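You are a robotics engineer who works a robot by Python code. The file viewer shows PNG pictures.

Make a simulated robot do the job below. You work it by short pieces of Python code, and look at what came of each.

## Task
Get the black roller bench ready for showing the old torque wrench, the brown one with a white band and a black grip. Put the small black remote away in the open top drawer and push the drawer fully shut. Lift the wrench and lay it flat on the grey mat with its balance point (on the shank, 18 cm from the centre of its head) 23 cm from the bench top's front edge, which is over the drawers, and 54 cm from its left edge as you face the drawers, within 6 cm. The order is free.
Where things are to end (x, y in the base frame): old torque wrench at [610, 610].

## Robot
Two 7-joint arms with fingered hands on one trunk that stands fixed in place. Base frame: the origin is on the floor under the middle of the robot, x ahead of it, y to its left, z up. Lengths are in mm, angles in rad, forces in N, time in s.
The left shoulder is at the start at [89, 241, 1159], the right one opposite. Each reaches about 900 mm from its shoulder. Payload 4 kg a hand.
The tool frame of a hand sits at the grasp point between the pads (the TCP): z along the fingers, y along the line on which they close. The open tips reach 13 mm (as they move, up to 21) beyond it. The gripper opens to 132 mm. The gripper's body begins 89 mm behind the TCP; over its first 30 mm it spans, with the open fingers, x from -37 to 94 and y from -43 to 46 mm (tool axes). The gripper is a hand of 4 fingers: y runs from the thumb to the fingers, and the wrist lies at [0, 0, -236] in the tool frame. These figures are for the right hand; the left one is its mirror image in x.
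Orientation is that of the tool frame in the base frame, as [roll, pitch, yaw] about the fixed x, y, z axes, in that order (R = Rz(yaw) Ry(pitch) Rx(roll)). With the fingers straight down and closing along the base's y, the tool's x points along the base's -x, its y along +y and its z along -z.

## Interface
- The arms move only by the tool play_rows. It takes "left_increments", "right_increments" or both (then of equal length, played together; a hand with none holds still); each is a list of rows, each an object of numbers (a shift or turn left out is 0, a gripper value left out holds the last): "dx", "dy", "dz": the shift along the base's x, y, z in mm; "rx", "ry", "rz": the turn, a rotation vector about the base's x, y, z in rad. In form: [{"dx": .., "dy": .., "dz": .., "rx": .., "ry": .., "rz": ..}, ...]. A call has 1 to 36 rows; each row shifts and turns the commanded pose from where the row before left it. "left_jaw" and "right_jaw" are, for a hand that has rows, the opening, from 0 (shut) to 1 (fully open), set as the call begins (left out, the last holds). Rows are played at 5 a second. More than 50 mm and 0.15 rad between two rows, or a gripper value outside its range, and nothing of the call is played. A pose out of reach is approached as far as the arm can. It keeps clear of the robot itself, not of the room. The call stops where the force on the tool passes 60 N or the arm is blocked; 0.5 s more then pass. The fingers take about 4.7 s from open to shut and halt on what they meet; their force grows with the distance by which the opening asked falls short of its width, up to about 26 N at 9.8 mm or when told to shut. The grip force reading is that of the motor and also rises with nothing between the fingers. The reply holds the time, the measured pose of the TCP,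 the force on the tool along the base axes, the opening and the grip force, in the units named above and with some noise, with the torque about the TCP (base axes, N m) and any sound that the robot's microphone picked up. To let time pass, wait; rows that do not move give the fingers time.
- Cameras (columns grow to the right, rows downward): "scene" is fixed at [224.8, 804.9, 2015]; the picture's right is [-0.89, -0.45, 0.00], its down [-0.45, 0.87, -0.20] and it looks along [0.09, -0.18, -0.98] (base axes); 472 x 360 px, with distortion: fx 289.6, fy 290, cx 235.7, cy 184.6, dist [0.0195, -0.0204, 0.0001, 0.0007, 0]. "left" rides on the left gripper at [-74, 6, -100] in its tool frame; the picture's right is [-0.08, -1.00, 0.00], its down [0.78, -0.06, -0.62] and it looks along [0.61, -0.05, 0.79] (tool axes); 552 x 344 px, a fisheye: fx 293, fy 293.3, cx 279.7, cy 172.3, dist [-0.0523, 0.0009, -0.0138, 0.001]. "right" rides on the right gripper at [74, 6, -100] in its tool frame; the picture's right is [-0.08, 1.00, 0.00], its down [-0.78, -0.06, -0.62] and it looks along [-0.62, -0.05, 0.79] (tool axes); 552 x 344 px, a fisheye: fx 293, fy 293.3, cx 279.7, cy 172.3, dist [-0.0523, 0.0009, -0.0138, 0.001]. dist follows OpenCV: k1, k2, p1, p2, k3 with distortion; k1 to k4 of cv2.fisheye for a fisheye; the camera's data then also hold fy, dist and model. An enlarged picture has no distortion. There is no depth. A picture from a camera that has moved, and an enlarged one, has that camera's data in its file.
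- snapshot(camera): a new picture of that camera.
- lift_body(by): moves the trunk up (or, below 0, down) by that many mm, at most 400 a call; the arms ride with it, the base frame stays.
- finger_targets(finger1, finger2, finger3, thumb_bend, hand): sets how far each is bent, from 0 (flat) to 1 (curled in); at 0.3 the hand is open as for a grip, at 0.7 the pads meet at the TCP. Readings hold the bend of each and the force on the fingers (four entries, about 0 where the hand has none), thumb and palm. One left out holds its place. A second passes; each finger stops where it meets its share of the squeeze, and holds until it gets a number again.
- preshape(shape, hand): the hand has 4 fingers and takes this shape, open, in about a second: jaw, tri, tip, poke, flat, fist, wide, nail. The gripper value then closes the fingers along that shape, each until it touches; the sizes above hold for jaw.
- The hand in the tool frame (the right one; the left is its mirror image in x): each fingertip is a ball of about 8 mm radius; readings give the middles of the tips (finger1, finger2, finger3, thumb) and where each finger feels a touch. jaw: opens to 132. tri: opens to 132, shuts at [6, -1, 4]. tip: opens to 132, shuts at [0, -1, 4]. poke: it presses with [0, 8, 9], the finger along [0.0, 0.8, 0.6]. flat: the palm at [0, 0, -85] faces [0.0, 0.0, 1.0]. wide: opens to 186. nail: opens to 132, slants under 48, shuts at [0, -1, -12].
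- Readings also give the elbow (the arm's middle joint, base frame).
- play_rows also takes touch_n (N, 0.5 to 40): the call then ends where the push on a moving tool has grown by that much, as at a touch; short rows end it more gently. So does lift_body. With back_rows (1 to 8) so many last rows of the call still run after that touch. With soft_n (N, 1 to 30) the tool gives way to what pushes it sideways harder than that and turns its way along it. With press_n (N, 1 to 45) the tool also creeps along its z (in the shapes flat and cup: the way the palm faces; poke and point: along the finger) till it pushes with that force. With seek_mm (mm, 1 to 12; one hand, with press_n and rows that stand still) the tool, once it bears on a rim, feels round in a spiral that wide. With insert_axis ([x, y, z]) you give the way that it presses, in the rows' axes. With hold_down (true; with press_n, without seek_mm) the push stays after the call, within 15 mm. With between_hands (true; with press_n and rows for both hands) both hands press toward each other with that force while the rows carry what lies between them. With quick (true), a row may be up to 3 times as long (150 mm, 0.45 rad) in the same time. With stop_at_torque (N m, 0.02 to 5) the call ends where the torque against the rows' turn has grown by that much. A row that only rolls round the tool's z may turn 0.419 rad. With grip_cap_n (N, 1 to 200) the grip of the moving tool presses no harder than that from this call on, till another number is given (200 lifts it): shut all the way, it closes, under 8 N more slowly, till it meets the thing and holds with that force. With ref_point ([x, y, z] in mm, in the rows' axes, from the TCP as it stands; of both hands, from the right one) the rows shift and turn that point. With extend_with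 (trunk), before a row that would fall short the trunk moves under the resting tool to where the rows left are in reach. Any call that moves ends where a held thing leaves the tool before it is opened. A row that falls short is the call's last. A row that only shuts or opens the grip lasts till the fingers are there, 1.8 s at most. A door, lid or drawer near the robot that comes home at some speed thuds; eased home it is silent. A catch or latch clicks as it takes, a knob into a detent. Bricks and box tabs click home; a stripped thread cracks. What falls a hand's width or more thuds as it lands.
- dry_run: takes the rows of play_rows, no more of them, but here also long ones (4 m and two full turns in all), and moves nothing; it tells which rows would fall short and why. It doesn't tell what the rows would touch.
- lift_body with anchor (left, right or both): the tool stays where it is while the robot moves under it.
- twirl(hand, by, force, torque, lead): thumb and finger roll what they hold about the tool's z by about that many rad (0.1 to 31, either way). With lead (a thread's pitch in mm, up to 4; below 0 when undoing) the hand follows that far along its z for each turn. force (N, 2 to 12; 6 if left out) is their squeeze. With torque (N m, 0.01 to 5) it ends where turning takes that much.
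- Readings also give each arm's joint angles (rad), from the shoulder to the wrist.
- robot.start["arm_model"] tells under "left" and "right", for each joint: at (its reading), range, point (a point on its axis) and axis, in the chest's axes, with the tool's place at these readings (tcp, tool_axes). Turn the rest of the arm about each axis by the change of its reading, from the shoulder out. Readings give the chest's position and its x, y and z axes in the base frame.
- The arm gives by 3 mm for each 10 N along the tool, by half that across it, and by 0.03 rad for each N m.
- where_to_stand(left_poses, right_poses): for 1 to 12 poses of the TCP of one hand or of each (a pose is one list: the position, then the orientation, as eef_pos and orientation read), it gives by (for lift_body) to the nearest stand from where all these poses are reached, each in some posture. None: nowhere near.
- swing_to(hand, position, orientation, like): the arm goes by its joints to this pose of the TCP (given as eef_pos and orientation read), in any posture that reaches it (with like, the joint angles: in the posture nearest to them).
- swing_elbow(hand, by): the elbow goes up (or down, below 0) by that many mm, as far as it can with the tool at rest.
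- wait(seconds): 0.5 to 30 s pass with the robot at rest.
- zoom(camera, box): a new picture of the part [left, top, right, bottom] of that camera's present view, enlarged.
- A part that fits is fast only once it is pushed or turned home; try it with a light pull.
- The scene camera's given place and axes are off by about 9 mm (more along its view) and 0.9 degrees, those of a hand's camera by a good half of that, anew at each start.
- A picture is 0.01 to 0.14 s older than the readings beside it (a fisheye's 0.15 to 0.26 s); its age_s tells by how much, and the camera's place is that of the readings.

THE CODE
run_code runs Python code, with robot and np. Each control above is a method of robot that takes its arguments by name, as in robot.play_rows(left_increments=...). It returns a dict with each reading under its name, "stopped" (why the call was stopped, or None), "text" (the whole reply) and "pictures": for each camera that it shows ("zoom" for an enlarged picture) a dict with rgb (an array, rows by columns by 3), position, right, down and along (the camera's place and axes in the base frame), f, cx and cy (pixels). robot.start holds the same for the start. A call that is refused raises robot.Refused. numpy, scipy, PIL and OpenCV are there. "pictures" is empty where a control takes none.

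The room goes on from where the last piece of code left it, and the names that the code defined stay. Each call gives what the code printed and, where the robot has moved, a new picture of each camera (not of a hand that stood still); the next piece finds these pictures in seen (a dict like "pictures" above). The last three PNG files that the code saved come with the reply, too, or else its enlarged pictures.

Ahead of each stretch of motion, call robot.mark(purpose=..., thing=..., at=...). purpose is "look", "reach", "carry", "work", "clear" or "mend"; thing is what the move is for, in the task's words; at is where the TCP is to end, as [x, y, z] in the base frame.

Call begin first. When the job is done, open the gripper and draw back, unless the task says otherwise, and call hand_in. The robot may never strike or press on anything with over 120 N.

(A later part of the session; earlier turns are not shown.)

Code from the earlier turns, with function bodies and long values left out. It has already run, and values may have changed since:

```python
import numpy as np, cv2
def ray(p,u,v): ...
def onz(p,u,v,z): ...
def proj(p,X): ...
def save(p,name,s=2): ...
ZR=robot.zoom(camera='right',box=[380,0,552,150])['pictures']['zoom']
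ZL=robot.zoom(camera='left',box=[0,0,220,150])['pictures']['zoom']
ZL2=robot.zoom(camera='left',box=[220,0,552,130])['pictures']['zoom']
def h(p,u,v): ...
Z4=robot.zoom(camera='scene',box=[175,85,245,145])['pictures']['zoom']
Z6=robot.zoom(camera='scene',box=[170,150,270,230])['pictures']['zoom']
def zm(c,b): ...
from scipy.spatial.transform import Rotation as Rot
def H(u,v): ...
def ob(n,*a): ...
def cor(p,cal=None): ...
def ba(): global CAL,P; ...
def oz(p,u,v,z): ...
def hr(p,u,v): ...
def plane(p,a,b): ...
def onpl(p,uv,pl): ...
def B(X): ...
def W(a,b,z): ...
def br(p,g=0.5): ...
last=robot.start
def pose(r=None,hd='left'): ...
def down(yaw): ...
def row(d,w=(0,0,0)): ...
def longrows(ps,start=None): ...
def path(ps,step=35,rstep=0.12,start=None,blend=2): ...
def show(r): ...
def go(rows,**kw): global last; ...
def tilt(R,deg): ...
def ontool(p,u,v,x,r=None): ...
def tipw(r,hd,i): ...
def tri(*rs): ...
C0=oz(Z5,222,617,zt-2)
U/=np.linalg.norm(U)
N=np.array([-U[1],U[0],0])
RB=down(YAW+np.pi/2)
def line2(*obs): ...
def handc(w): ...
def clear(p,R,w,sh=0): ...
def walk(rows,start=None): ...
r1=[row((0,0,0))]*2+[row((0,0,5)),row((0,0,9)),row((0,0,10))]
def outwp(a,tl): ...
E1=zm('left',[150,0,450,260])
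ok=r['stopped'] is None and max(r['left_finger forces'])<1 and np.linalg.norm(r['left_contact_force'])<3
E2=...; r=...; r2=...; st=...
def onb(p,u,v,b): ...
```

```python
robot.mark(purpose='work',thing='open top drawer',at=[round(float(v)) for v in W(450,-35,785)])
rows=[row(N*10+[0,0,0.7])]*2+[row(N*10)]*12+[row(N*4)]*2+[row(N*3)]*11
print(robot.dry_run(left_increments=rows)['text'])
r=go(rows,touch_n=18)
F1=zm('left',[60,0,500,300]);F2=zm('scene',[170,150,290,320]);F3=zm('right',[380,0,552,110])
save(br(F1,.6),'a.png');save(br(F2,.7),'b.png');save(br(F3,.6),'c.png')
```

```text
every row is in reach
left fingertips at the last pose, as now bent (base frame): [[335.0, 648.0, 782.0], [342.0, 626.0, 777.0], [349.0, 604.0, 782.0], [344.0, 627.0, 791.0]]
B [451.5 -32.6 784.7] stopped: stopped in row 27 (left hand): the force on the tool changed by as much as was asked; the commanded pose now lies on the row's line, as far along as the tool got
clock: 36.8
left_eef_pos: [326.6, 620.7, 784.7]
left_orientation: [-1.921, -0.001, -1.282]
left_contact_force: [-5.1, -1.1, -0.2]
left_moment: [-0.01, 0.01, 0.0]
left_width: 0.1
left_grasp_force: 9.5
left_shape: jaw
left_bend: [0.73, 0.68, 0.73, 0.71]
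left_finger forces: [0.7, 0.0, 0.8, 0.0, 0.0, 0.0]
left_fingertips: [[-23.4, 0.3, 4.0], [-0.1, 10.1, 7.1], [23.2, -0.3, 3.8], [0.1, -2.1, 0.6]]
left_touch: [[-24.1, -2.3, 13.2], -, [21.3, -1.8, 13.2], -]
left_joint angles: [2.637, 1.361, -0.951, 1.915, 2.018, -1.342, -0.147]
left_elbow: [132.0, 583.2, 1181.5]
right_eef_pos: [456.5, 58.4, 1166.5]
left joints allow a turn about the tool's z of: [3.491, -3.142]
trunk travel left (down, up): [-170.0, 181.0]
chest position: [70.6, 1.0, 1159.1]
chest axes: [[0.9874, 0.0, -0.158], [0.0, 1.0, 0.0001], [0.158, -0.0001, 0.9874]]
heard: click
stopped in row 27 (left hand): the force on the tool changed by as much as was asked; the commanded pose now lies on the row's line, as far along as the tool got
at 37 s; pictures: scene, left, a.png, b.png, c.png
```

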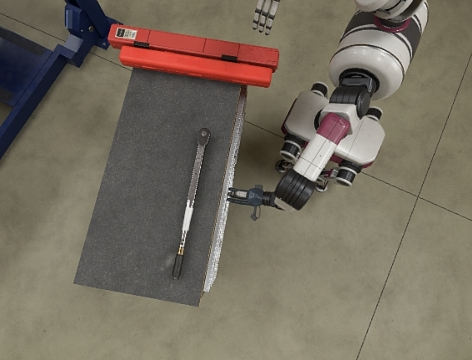

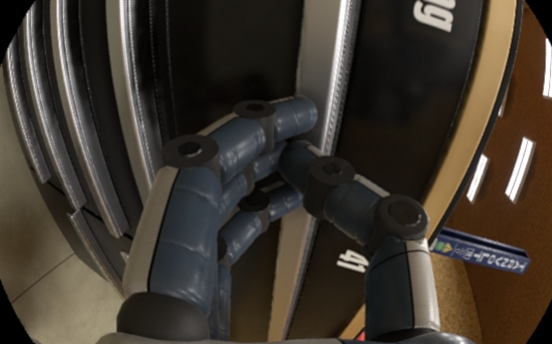

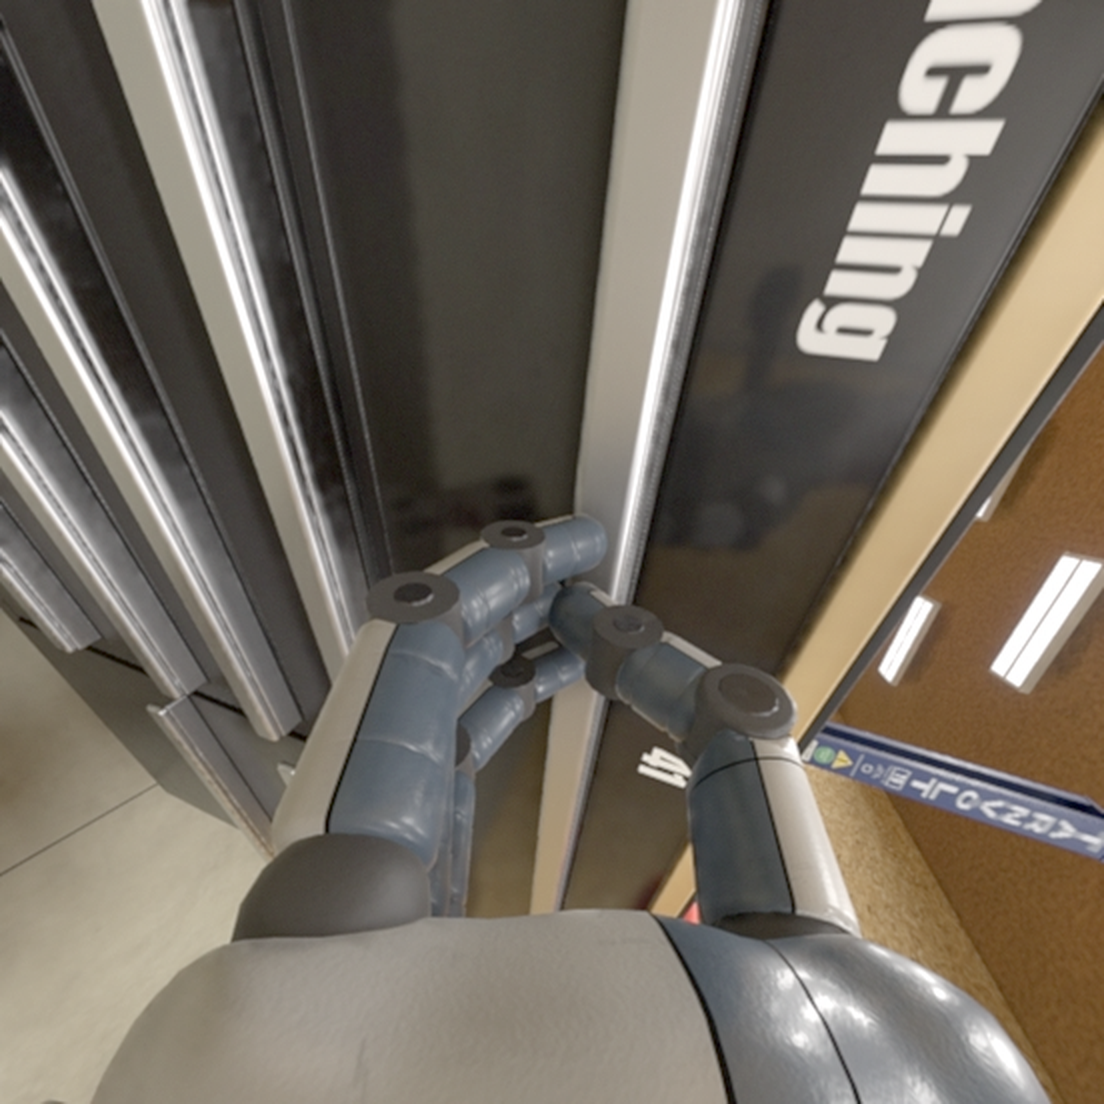

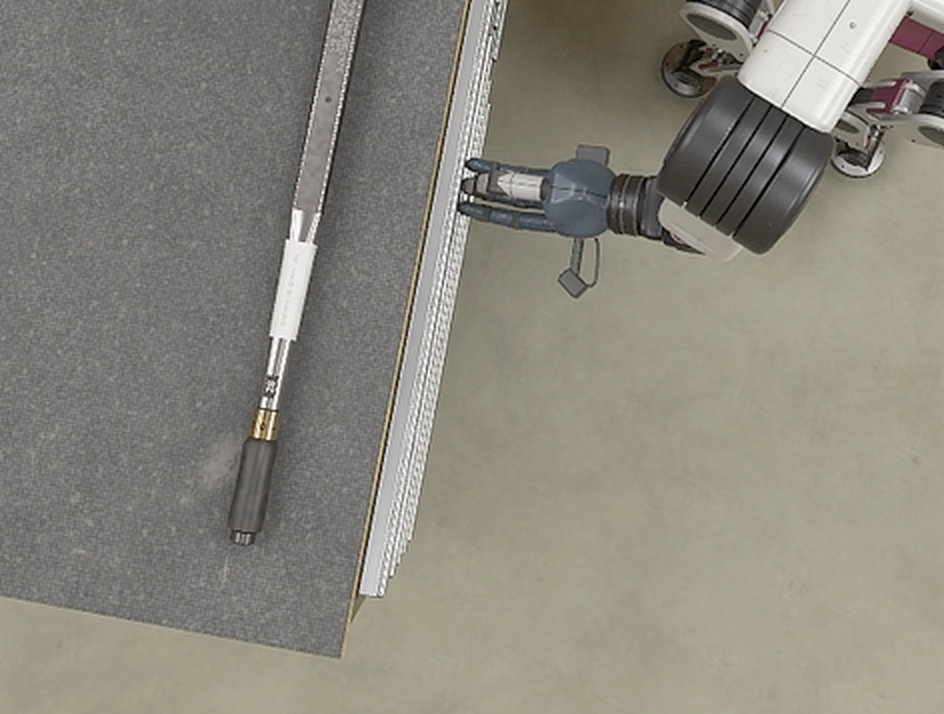

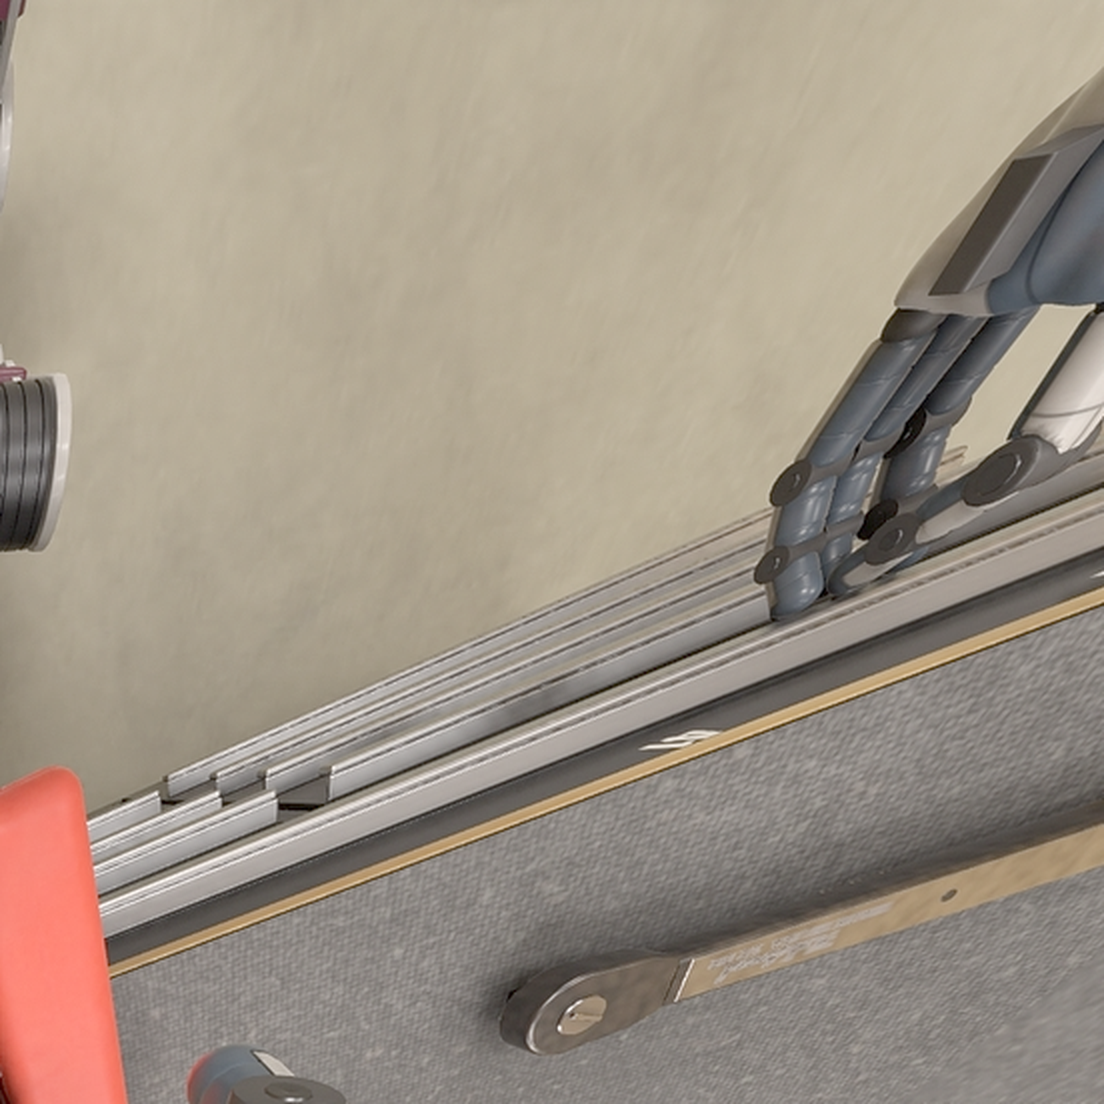

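```python
F4=zm('scene',[185,270,225,310]);F5=zm('right',[385,20,450,62])
save(br(F4,.7),'a.png');save(br(F5,.5),'b.png')
print('top rail',line2((F1,663,300),(F3,500,728)),'second rail',line2((F1,250,300),(F3,500,698)),'third',line2((F1,70,300),(F3,500,674)))
print('corner now',B(oz(F2,341,657,876)),'dot',B(oz(F2,328,99,917)))
```

```text
top rail [-29.4 793.3] second rail [-20.8 673.2] third [-21.4 590.7]
corner now [  5.6   0.1 876. ] dot [485.3 107.6 917. ]
at 37 s; pictures: a.png, b.png
```

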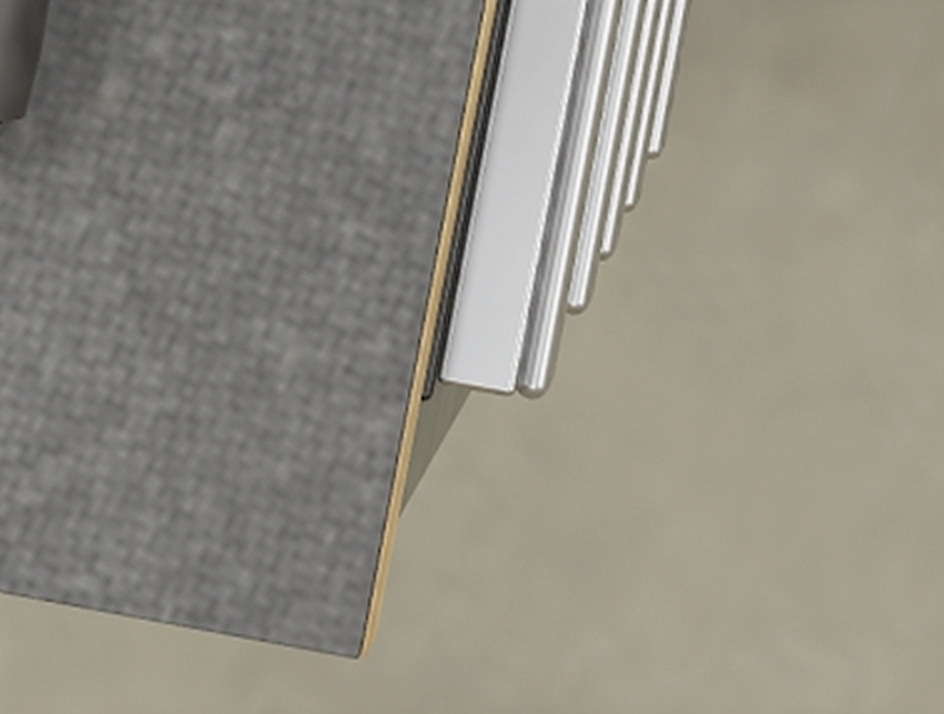

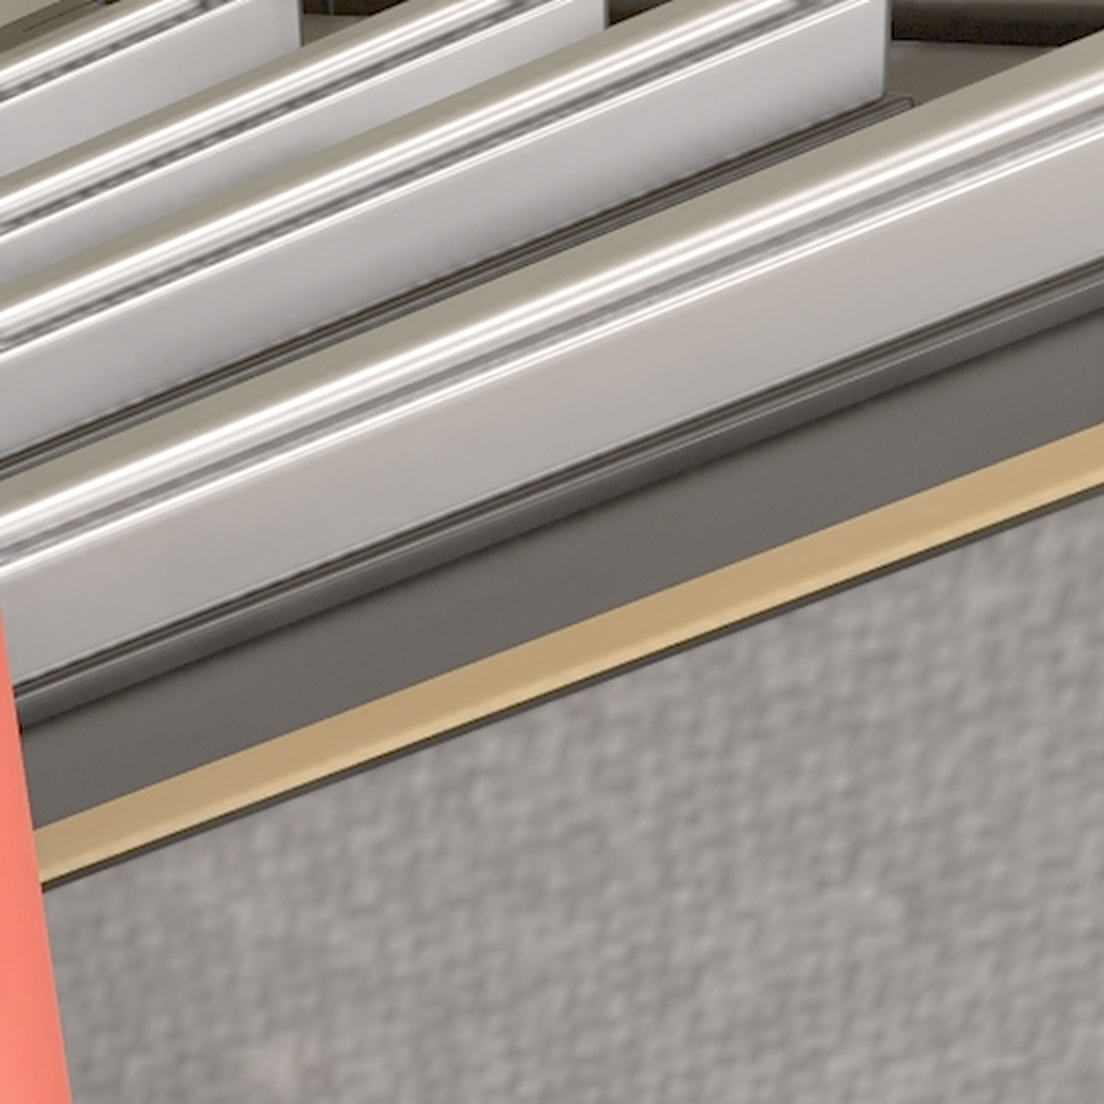

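```python
def ona(p,u,v,a):
    o,d=hr(p,u,v);return B(o+d*(a-(o-C0)@U)/(d@U))
a0=B(oz(F4,547,394,793))[0]
print([ona(F4,*c,a0) for c in [(547,394),(586,311),(613,257),(637,209),(660,156)]])
print('face',B(oz(F4,435,398,795)))
ax=(P['28']-P['head']);ax/=np.linalg.norm(ax);print(ax,np.degrees(np.arctan2(ax[1],ax[0])))
bal=P['head']+ax*180;print('bal',bal,B(bal))
print('shank',[B(oz(Z6,*c,915)) for c in [(181,443),(240,452),(250,452),(266,0),(326,0),(338,0)]])
F6=zm('scene',[175,120,225,210]);F7=zm('right',[490,50,552,130])
save(br(F6,.7),'a.png');save(br(F7,.7),'b.png')
```

```text
[array([ 47.5, -23.9, 793.3]), array([ 47.5, -23.9, 662.7]), array([ 47.5, -24.2, 560.5]), array([ 47.5, -24.6, 455.2]), array([ 47.5, -24.1, 320.8])]
face [ 42.6   0.2 795. ]
[-0.296  0.955 -0.03 ] 107.20964095097084
bal [465.646 643.213 916.595] [469.5 107.1 916.6]
shank [array([379.4, 118.1, 915. ]), array([380.1,  92.6, 915. ]), array([380.9,  88.4, 915. ]), array([580.2, 123.2, 915. ]), array([585.1,  97.1, 915. ]), array([586. ,  91.9, 915. ])]
at 37 s; pictures: a.png, b.png
```

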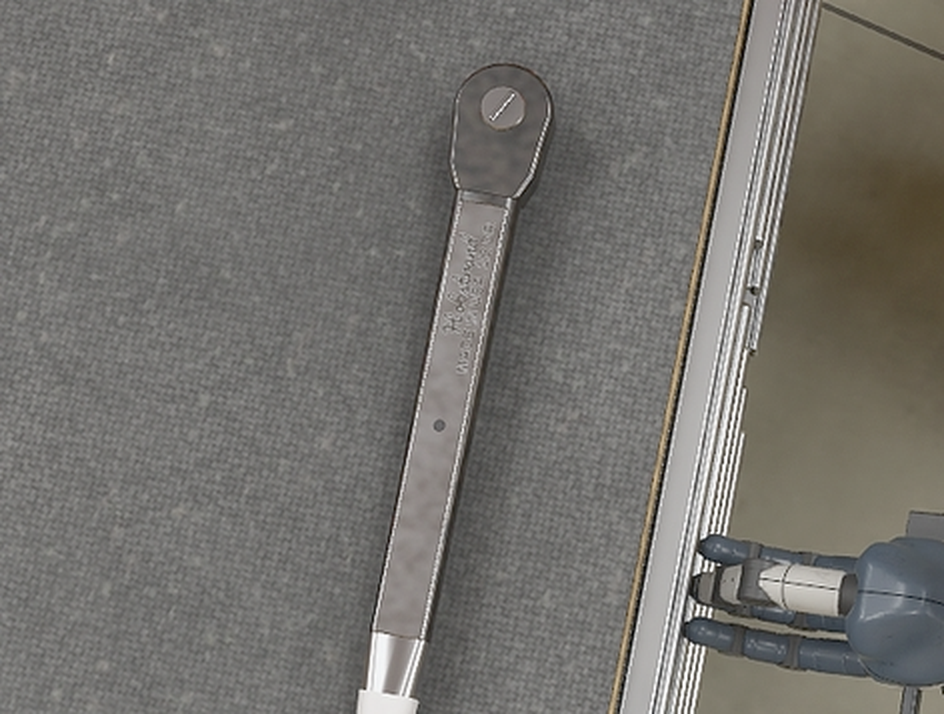

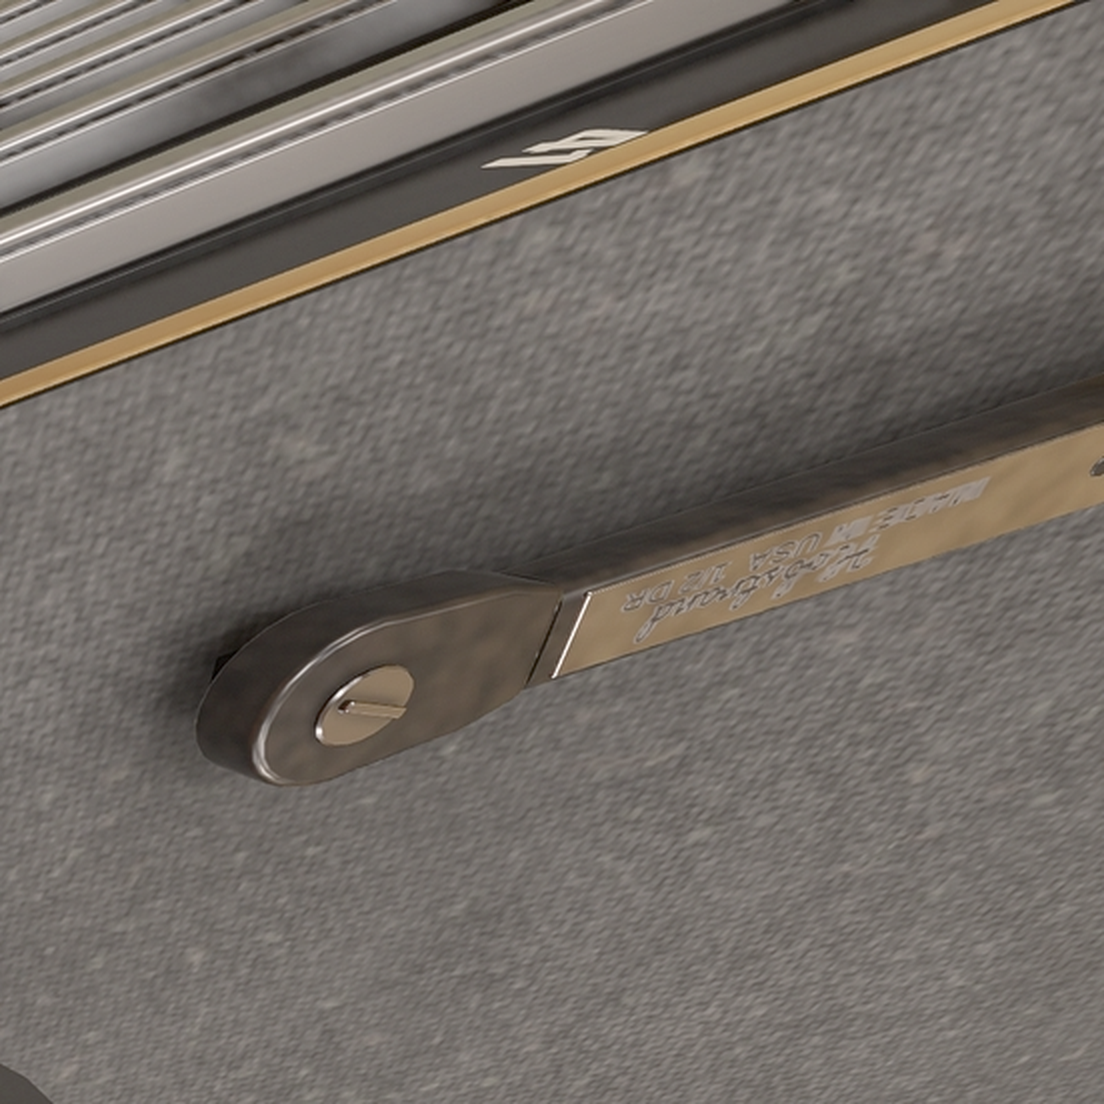

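```python
RW=down(np.radians(107.2))
wp=[(W(451,-58,792),tilt(RB,69)),(W(455,-58,880),tilt(RB,52)),(W(460,-10,950),tilt(RB,28)),(W(466,80,975),tilt(RW,4)),(W(467,107,952),RW)]
rows=path(wp,step=24,rstep=0.11)
print([min(clear(p,R,min(60,5.6*i),138).values()) for i,(p,R) in enumerate(walk(rows))])
d=robot.dry_run(left_increments=rows)['text'];print(len(rows),d)
if 'every row is in reach' in d:
    robot.mark(purpose='reach',thing='old torque wrench',at=[round(float(v)) for v in W(467,107,910)])
    r=go(rows,left_jaw=60/132)
    H1=zm('left',[130,0,450,300]);H2=zm('scene',[150,120,260,290])
    save(br(H1,.7),'a.png');save(br(H2,.8),'b.png')
```

```text
[0, 12, 26, 37, 33, 29, 34, 44, 45, 48, 54, 62, 69, 68, 62, 58]
16 every row is in reach
left fingertips at the last pose, as now bent (base frame): [[458.0, 668.0, 949.0], [455.0, 643.0, 946.0], [472.0, 624.0, 949.0], [467.0, 647.0, 952.0]]
B [466.7 108.2 951.9] stopped: None
clock: 40.5
left_eef_pos: [465.9, 646.2, 951.9]
left_orientation: [-3.138, 0.0, -1.275]
left_contact_force: [-0.2, 0.0, 0.0]
left_moment: [-0.01, 0.03, -0.03]
left_width: 58.7
left_grasp_force: 0.0
left_shape: jaw
left_bend: [0.52, 0.52, 0.52, 0.52]
left_finger forces: [0.0, 0.0, 0.0, 0.0, 0.0, 0.0]
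left_fingertips: [[-23.3, 38.1, 6.1], [0.5, 38.1, 5.4], [23.3, 37.5, 6.0], [-0.1, -38.7, 4.4]]
left_joint angles: [2.164, 0.243, -1.182, 1.358, 1.025, -1.222, 2.021]
left_elbow: [392.0, 351.8, 1281.9]
right_eef_pos: [457.0, 58.4, 1166.2]
left joints allow a turn about the tool's z of: [6.109, -1.047]
trunk travel left (down, up): [-170.0, 181.0]
chest position: [71.4, -0.6, 1158.7]
chest axes: [[0.9872, 0.0, -0.1597], [0.0, 1.0, 0.0001], [0.1597, -0.0001, 0.9872]]
at 40 s; pictures: scene, left, a.png, b.png
```

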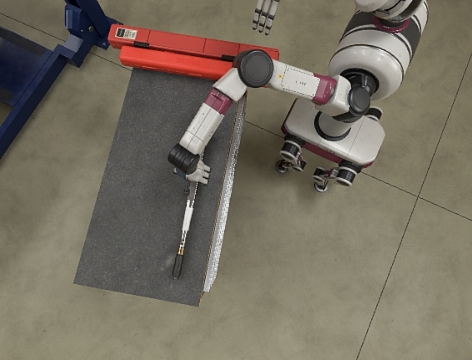

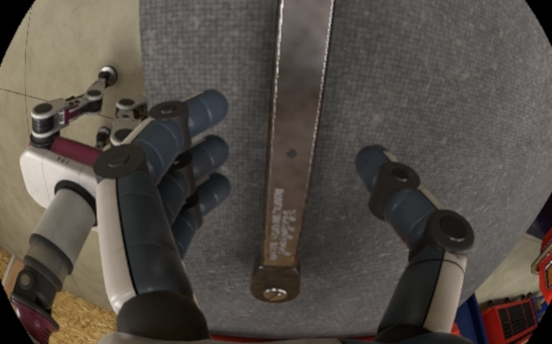

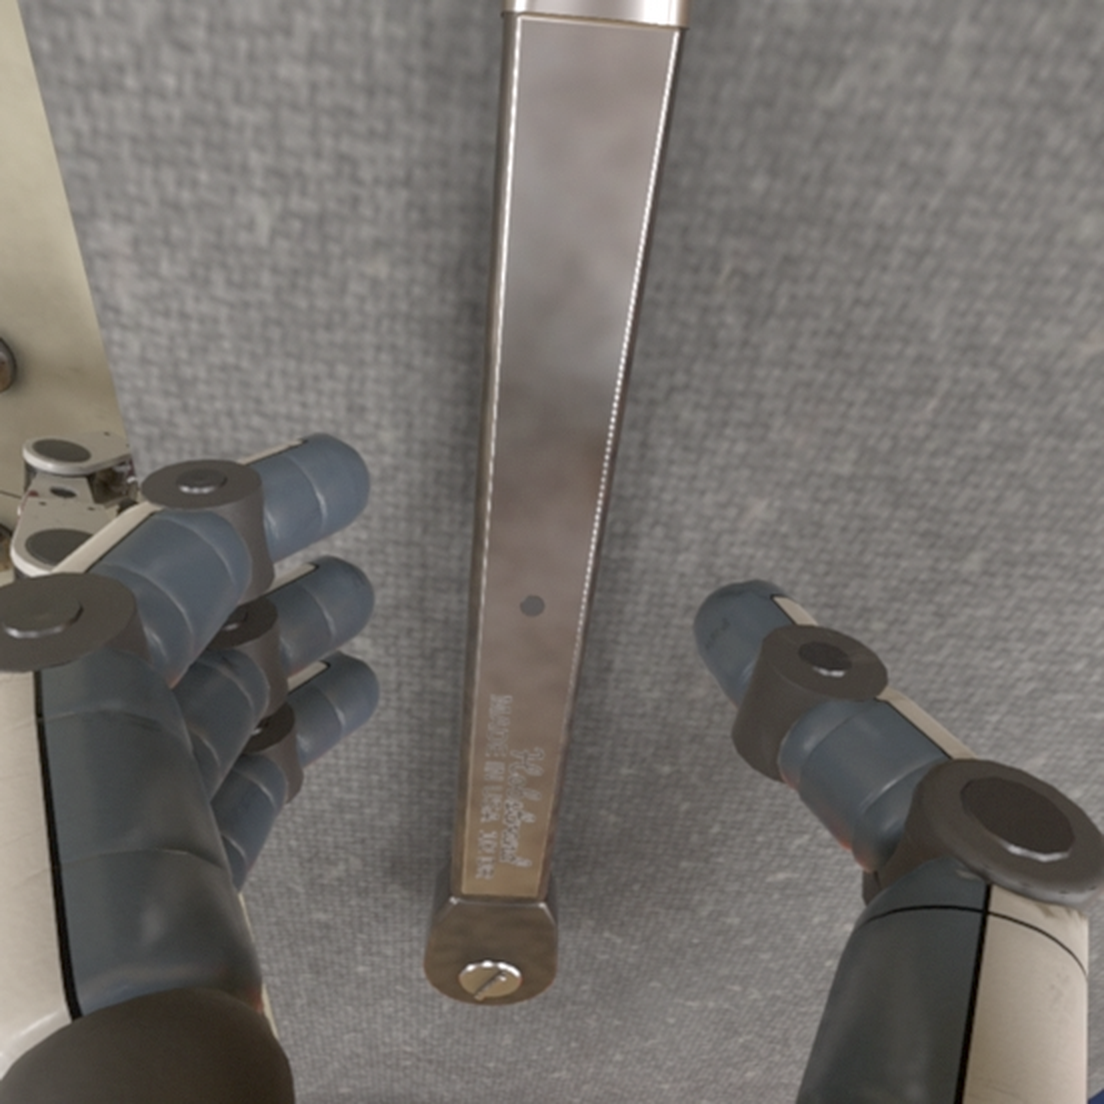

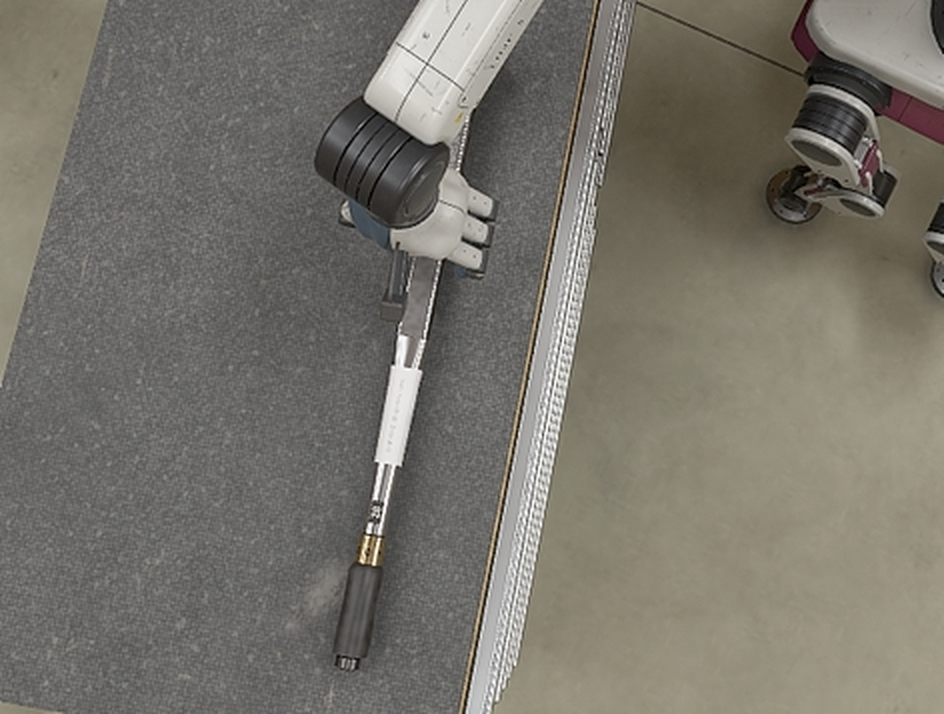

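```python
for a,b in [((532,606),(Z6,255,211)),((532,606),(ZL,820,556)),((532,606),(ZR,959,831)),((490,979),(Z4,398,579)),((490,979),(ZL2,128,365))]:
    x,e=tri(hr(H1,*a),hr(*b));print(B(x),np.round(e,1))
print([B(oz(H1,*c,z)) for c,z in [((502,30),912),((685,35),912),((469,600),915),((595,600),915),((451,880),919),((551,880),919)]])
print('side',onb(F7,900,477,94),onb(F7,890,442,94))
print(B(pose()[0]))
```

```text
[484.6 108.7 917.9] [1. 1.]
[484.8 108.4 917.5] [1.3 1.3]
[484.5 108.1 917.4] [1.7 1.7]
[650.5 110.6 920.3] [1.2 1.2]
[649.5 110.8 920.8] [1. 1.]
[array([383.6,  94.4, 912. ]), array([381.9, 122.3, 912. ]), array([486.4,  95. , 915. ]), array([483.9, 124.6, 915. ]), array([592.4,  95.1, 919. ]), array([589.6, 127. , 919. ])]
side [526.8  94.  910.3] [510.3  94.  892. ]
[466.7 108.2 951.9]
at 40 s; pictures: none, as the robot has not moved
```

```python
p,_=pose()
d=W(467.5,109,908)-p
fr=np.array([8,13,12,8,3.]);fr/=fr.sum()
r=go([row(d*f) for f in fr])
if r['stopped'] is None and np.linalg.norm(r['left_contact_force'])<3:
    r=go([row((0,0,0))]*7,left_jaw=0.0,grip_cap_n=200)
H3=zm('left',[130,0,450,300]);H4=zm('right',[500,60,552,130]);save(br(H3,.7),'a.png');save(br(H4,.7),'b.png')
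```

```text
B [467.5 108.  907.6] stopped: None
clock: 41.7
left_eef_pos: [466.0, 645.4, 907.6]
left_orientation: [-3.137, 0.0, -1.275]
left_contact_force: [1.0, -0.1, 0.1]
left_moment: [-0.02, 0.02, -0.02]
left_width: 58.7
left_grasp_force: 0.1
left_shape: jaw
left_bend: [0.52, 0.52, 0.52, 0.52]
left_finger forces: [0.0, 0.0, 0.0, 0.1, 0.0, 0.0]
left_fingertips: [[-23.3, 38.1, 6.1], [0.5, 38.1, 5.4], [23.3, 37.5, 6.0], [-0.1, -38.7, 4.4]]
left_joint angles: [2.108, 0.264, -1.115, 1.365, 1.059, -1.143, 2.007]
left_elbow: [397.2, 358.4, 1259.9]
right_eef_pos: [456.6, 58.0, 1166.5]
left joints allow a turn about the tool's z of: [6.109, -1.047]
trunk travel left (down, up): [-170.0, 181.0]
chest position: [71.5, -0.5, 1158.6]
chest axes: [[0.9871, 0.0, -0.1599], [0.0, 1.0, 0.0], [0.1599, 0.0, 0.9871]]
B [467.5 107.6 907.2] stopped: None
clock: 44.9
left_eef_pos: [465.6, 645.3, 907.2]
left_orientation: [-3.138, 0.0, -1.275]
left_contact_force: [-1.3, -1.3, 0.1]
left_mean force: [-1.03, -0.4, 0.06]
left_moment: [-0.06, 0.04, -0.02]
left_width: 25.1
left_grasp_force: 25.8
left_shape: jaw
left_bend: [0.63, 0.63, 0.63, 0.62]
left_finger forces: [9.2, 7.8, 9.2, 0.0, 24.7, 0.0]
left_fingertips: [[-22.8, 20.2, 4.8], [-0.1, 20.3, 5.3], [23.0, 19.7, 5.0], [1.2, -22.4, 2.4]]
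left_touch: [[-23.1, 14.0, 5.4], [-0.4, 14.9, 5.3], [23.1, 14.6, 4.8], [0.6, -16.2, 4.6]]
left_joint angles: [2.107, 0.264, -1.115, 1.365, 1.059, -1.145, 2.007]
left_elbow: [397.2, 358.4, 1259.9]
right_eef_pos: [456.5, 58.1, 1166.5]
left joints allow a turn about the tool's z of: [6.109, -1.047]
trunk travel left (down, up): [-170.0, 181.0]
chest position: [71.4, -0.4, 1158.6]
chest axes: [[0.9871, 0.0, -0.1598], [0.0, 1.0, -0.0001], [0.1598, 0.0001, 0.9871]]
at 45 s; pictures: scene, left, a.png, b.png
```

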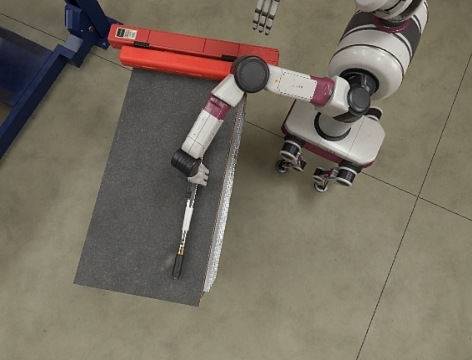

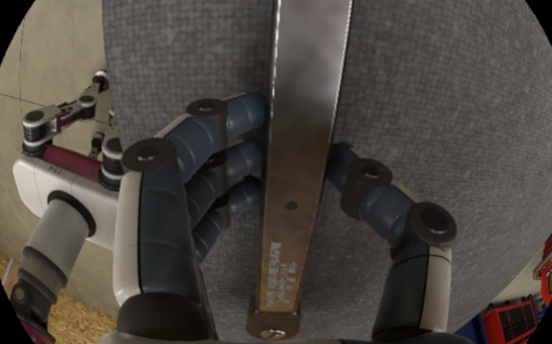

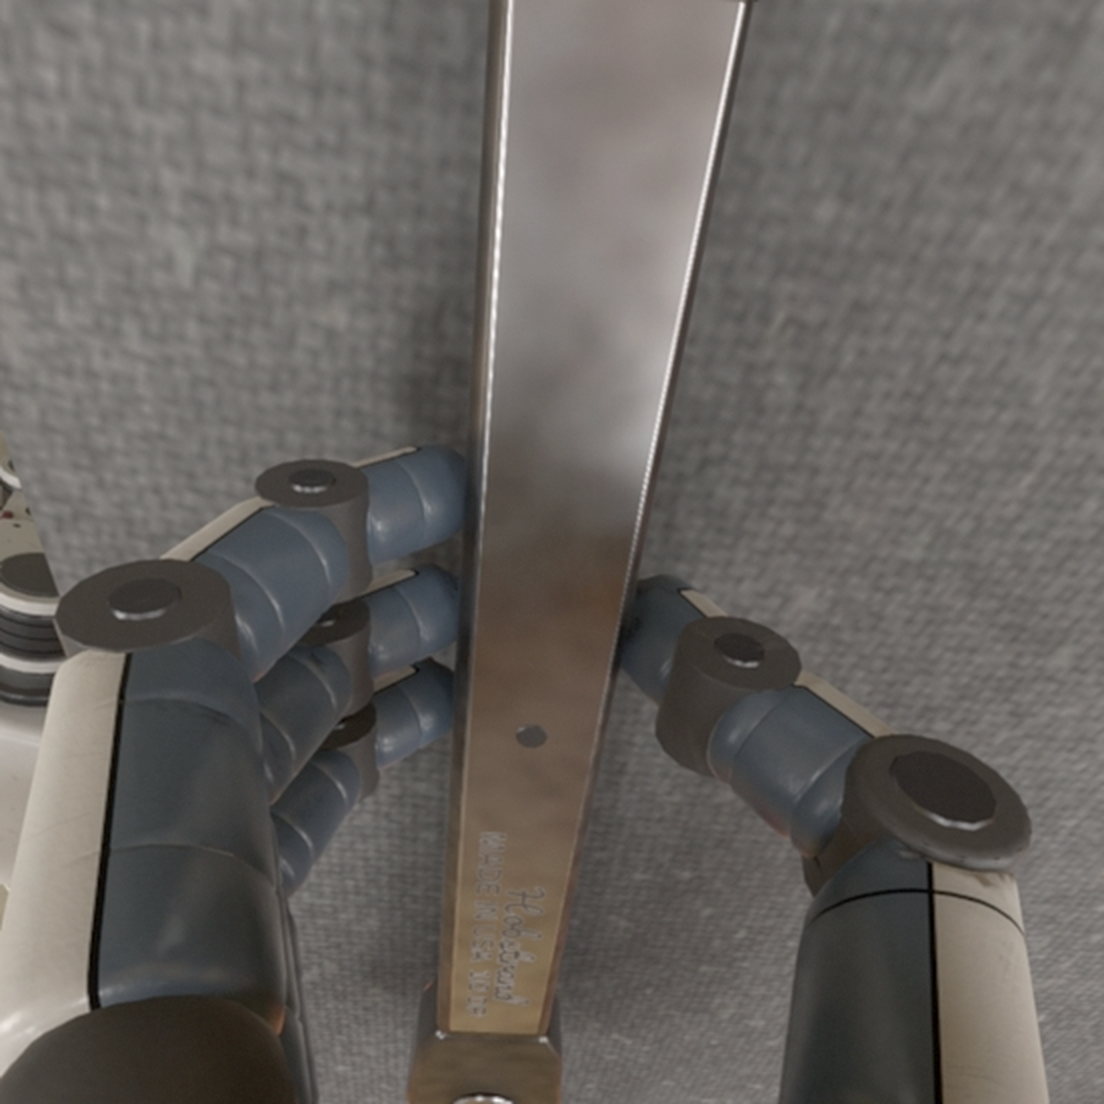

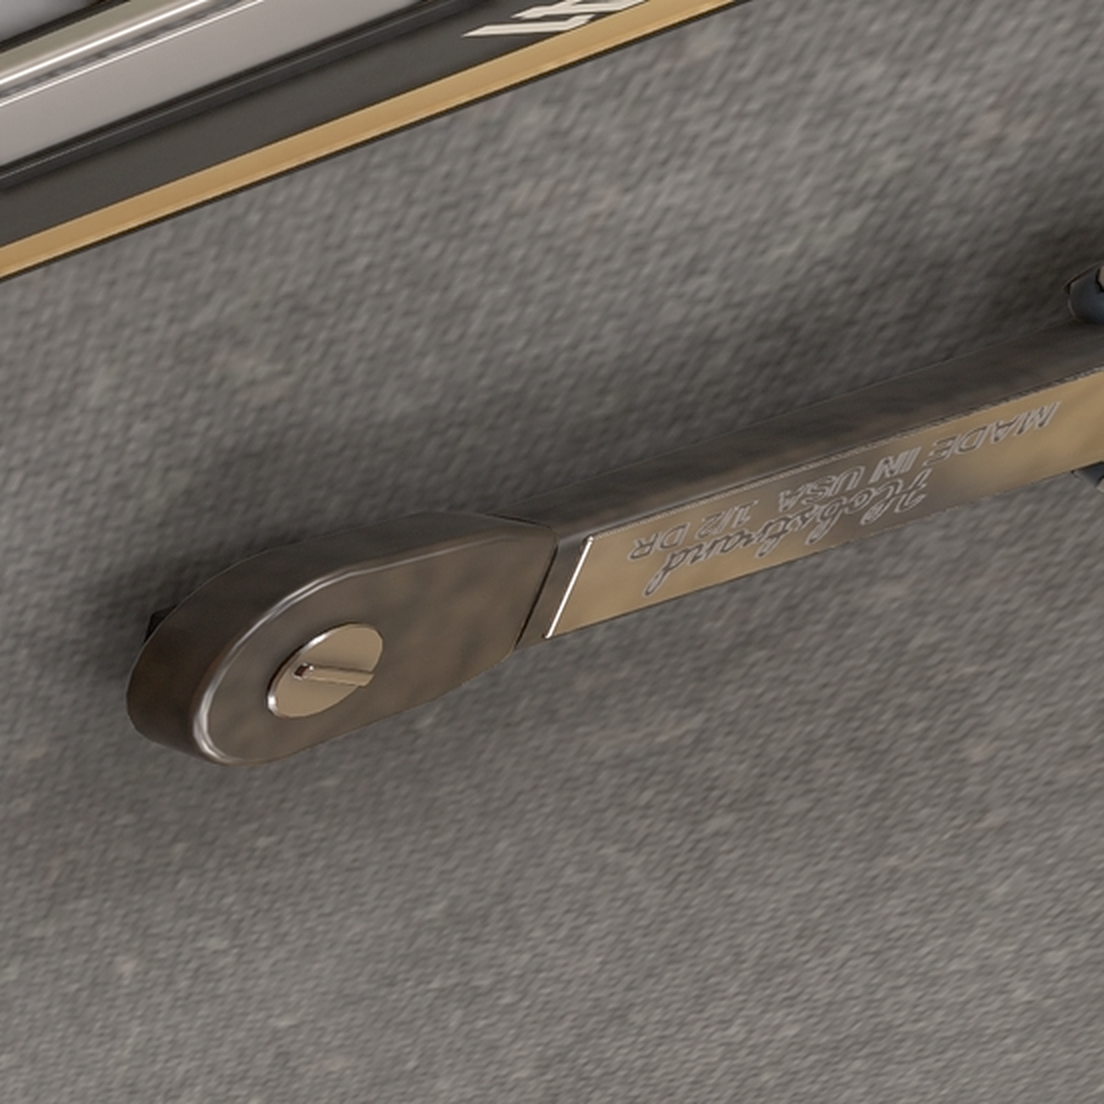

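```python
TG=np.array([607.,610.,907.5])
print(robot.dry_run(left_increments=longrows([(pose()[0]+[0,0,60],RW),(TG+[0,0,60],RW),(TG,RW)]))['text'])
robot.mark(purpose='carry',thing='old torque wrench',at=[607,610,908])
r=go([row((0,0,z)) for z in (3,6,9,12,13,11,6)])
H5=zm('left',[130,0,450,300]);H6=zm('right',[490,40,552,140]);H7=zm('scene',[150,120,260,290]);save(br(H5,.7),'a.png');save(br(H6,.7),'b.png');save(br(H7,.8),'c.png')
```

```text
every row is in reach
left fingertips at the last pose, as now bent (base frame): [[581.0, 626.0, 905.0], [588.0, 604.0, 905.0], [595.0, 582.0, 905.0], [628.0, 617.0, 907.0]]
B [465.8 108.9 968.5] stopped: None
clock: 46.9
left_eef_pos: [466.3, 647.3, 968.5]
left_orientation: [-3.14, -0.004, -1.271]
left_contact_force: [-0.1, 0.3, -14.9]
left_moment: [-0.16, -0.01, 0.0]
left_width: 24.7
left_grasp_force: 25.4
left_shape: jaw
left_bend: [0.63, 0.63, 0.63, 0.62]
left_finger forces: [8.2, 6.5, 9.0, 0.0, 22.7, 0.0]
left_fingertips: [[-22.8, 20.1, 6.8], [-0.1, 20.3, 5.3], [23.0, 19.7, 5.0], [1.2, -22.4, 2.4]]
left_touch: [[-22.8, 13.5, 5.7], [-0.4, 14.2, 5.1], [23.8, 13.3, 5.2], [0.1, -16.0, 3.9]]
left_joint angles: [2.187, 0.232, -1.215, 1.354, 1.018, -1.26, 2.025]
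left_elbow: [392.4, 349.1, 1289.7]
right_eef_pos: [456.3, 57.7, 1165.9]
left joints allow a turn about the tool's z of: [6.109, -1.047]
trunk travel left (down, up): [-170.0, 181.0]
chest position: [72.3, 0.3, 1156.7]
chest axes: [[0.9867, -0.0002, -0.1624], [0.0, 1.0, -0.0011], [0.1624, 0.0011, 0.9867]]
at 47 s; pictures: scene, left, a.png, b.png, c.png
```

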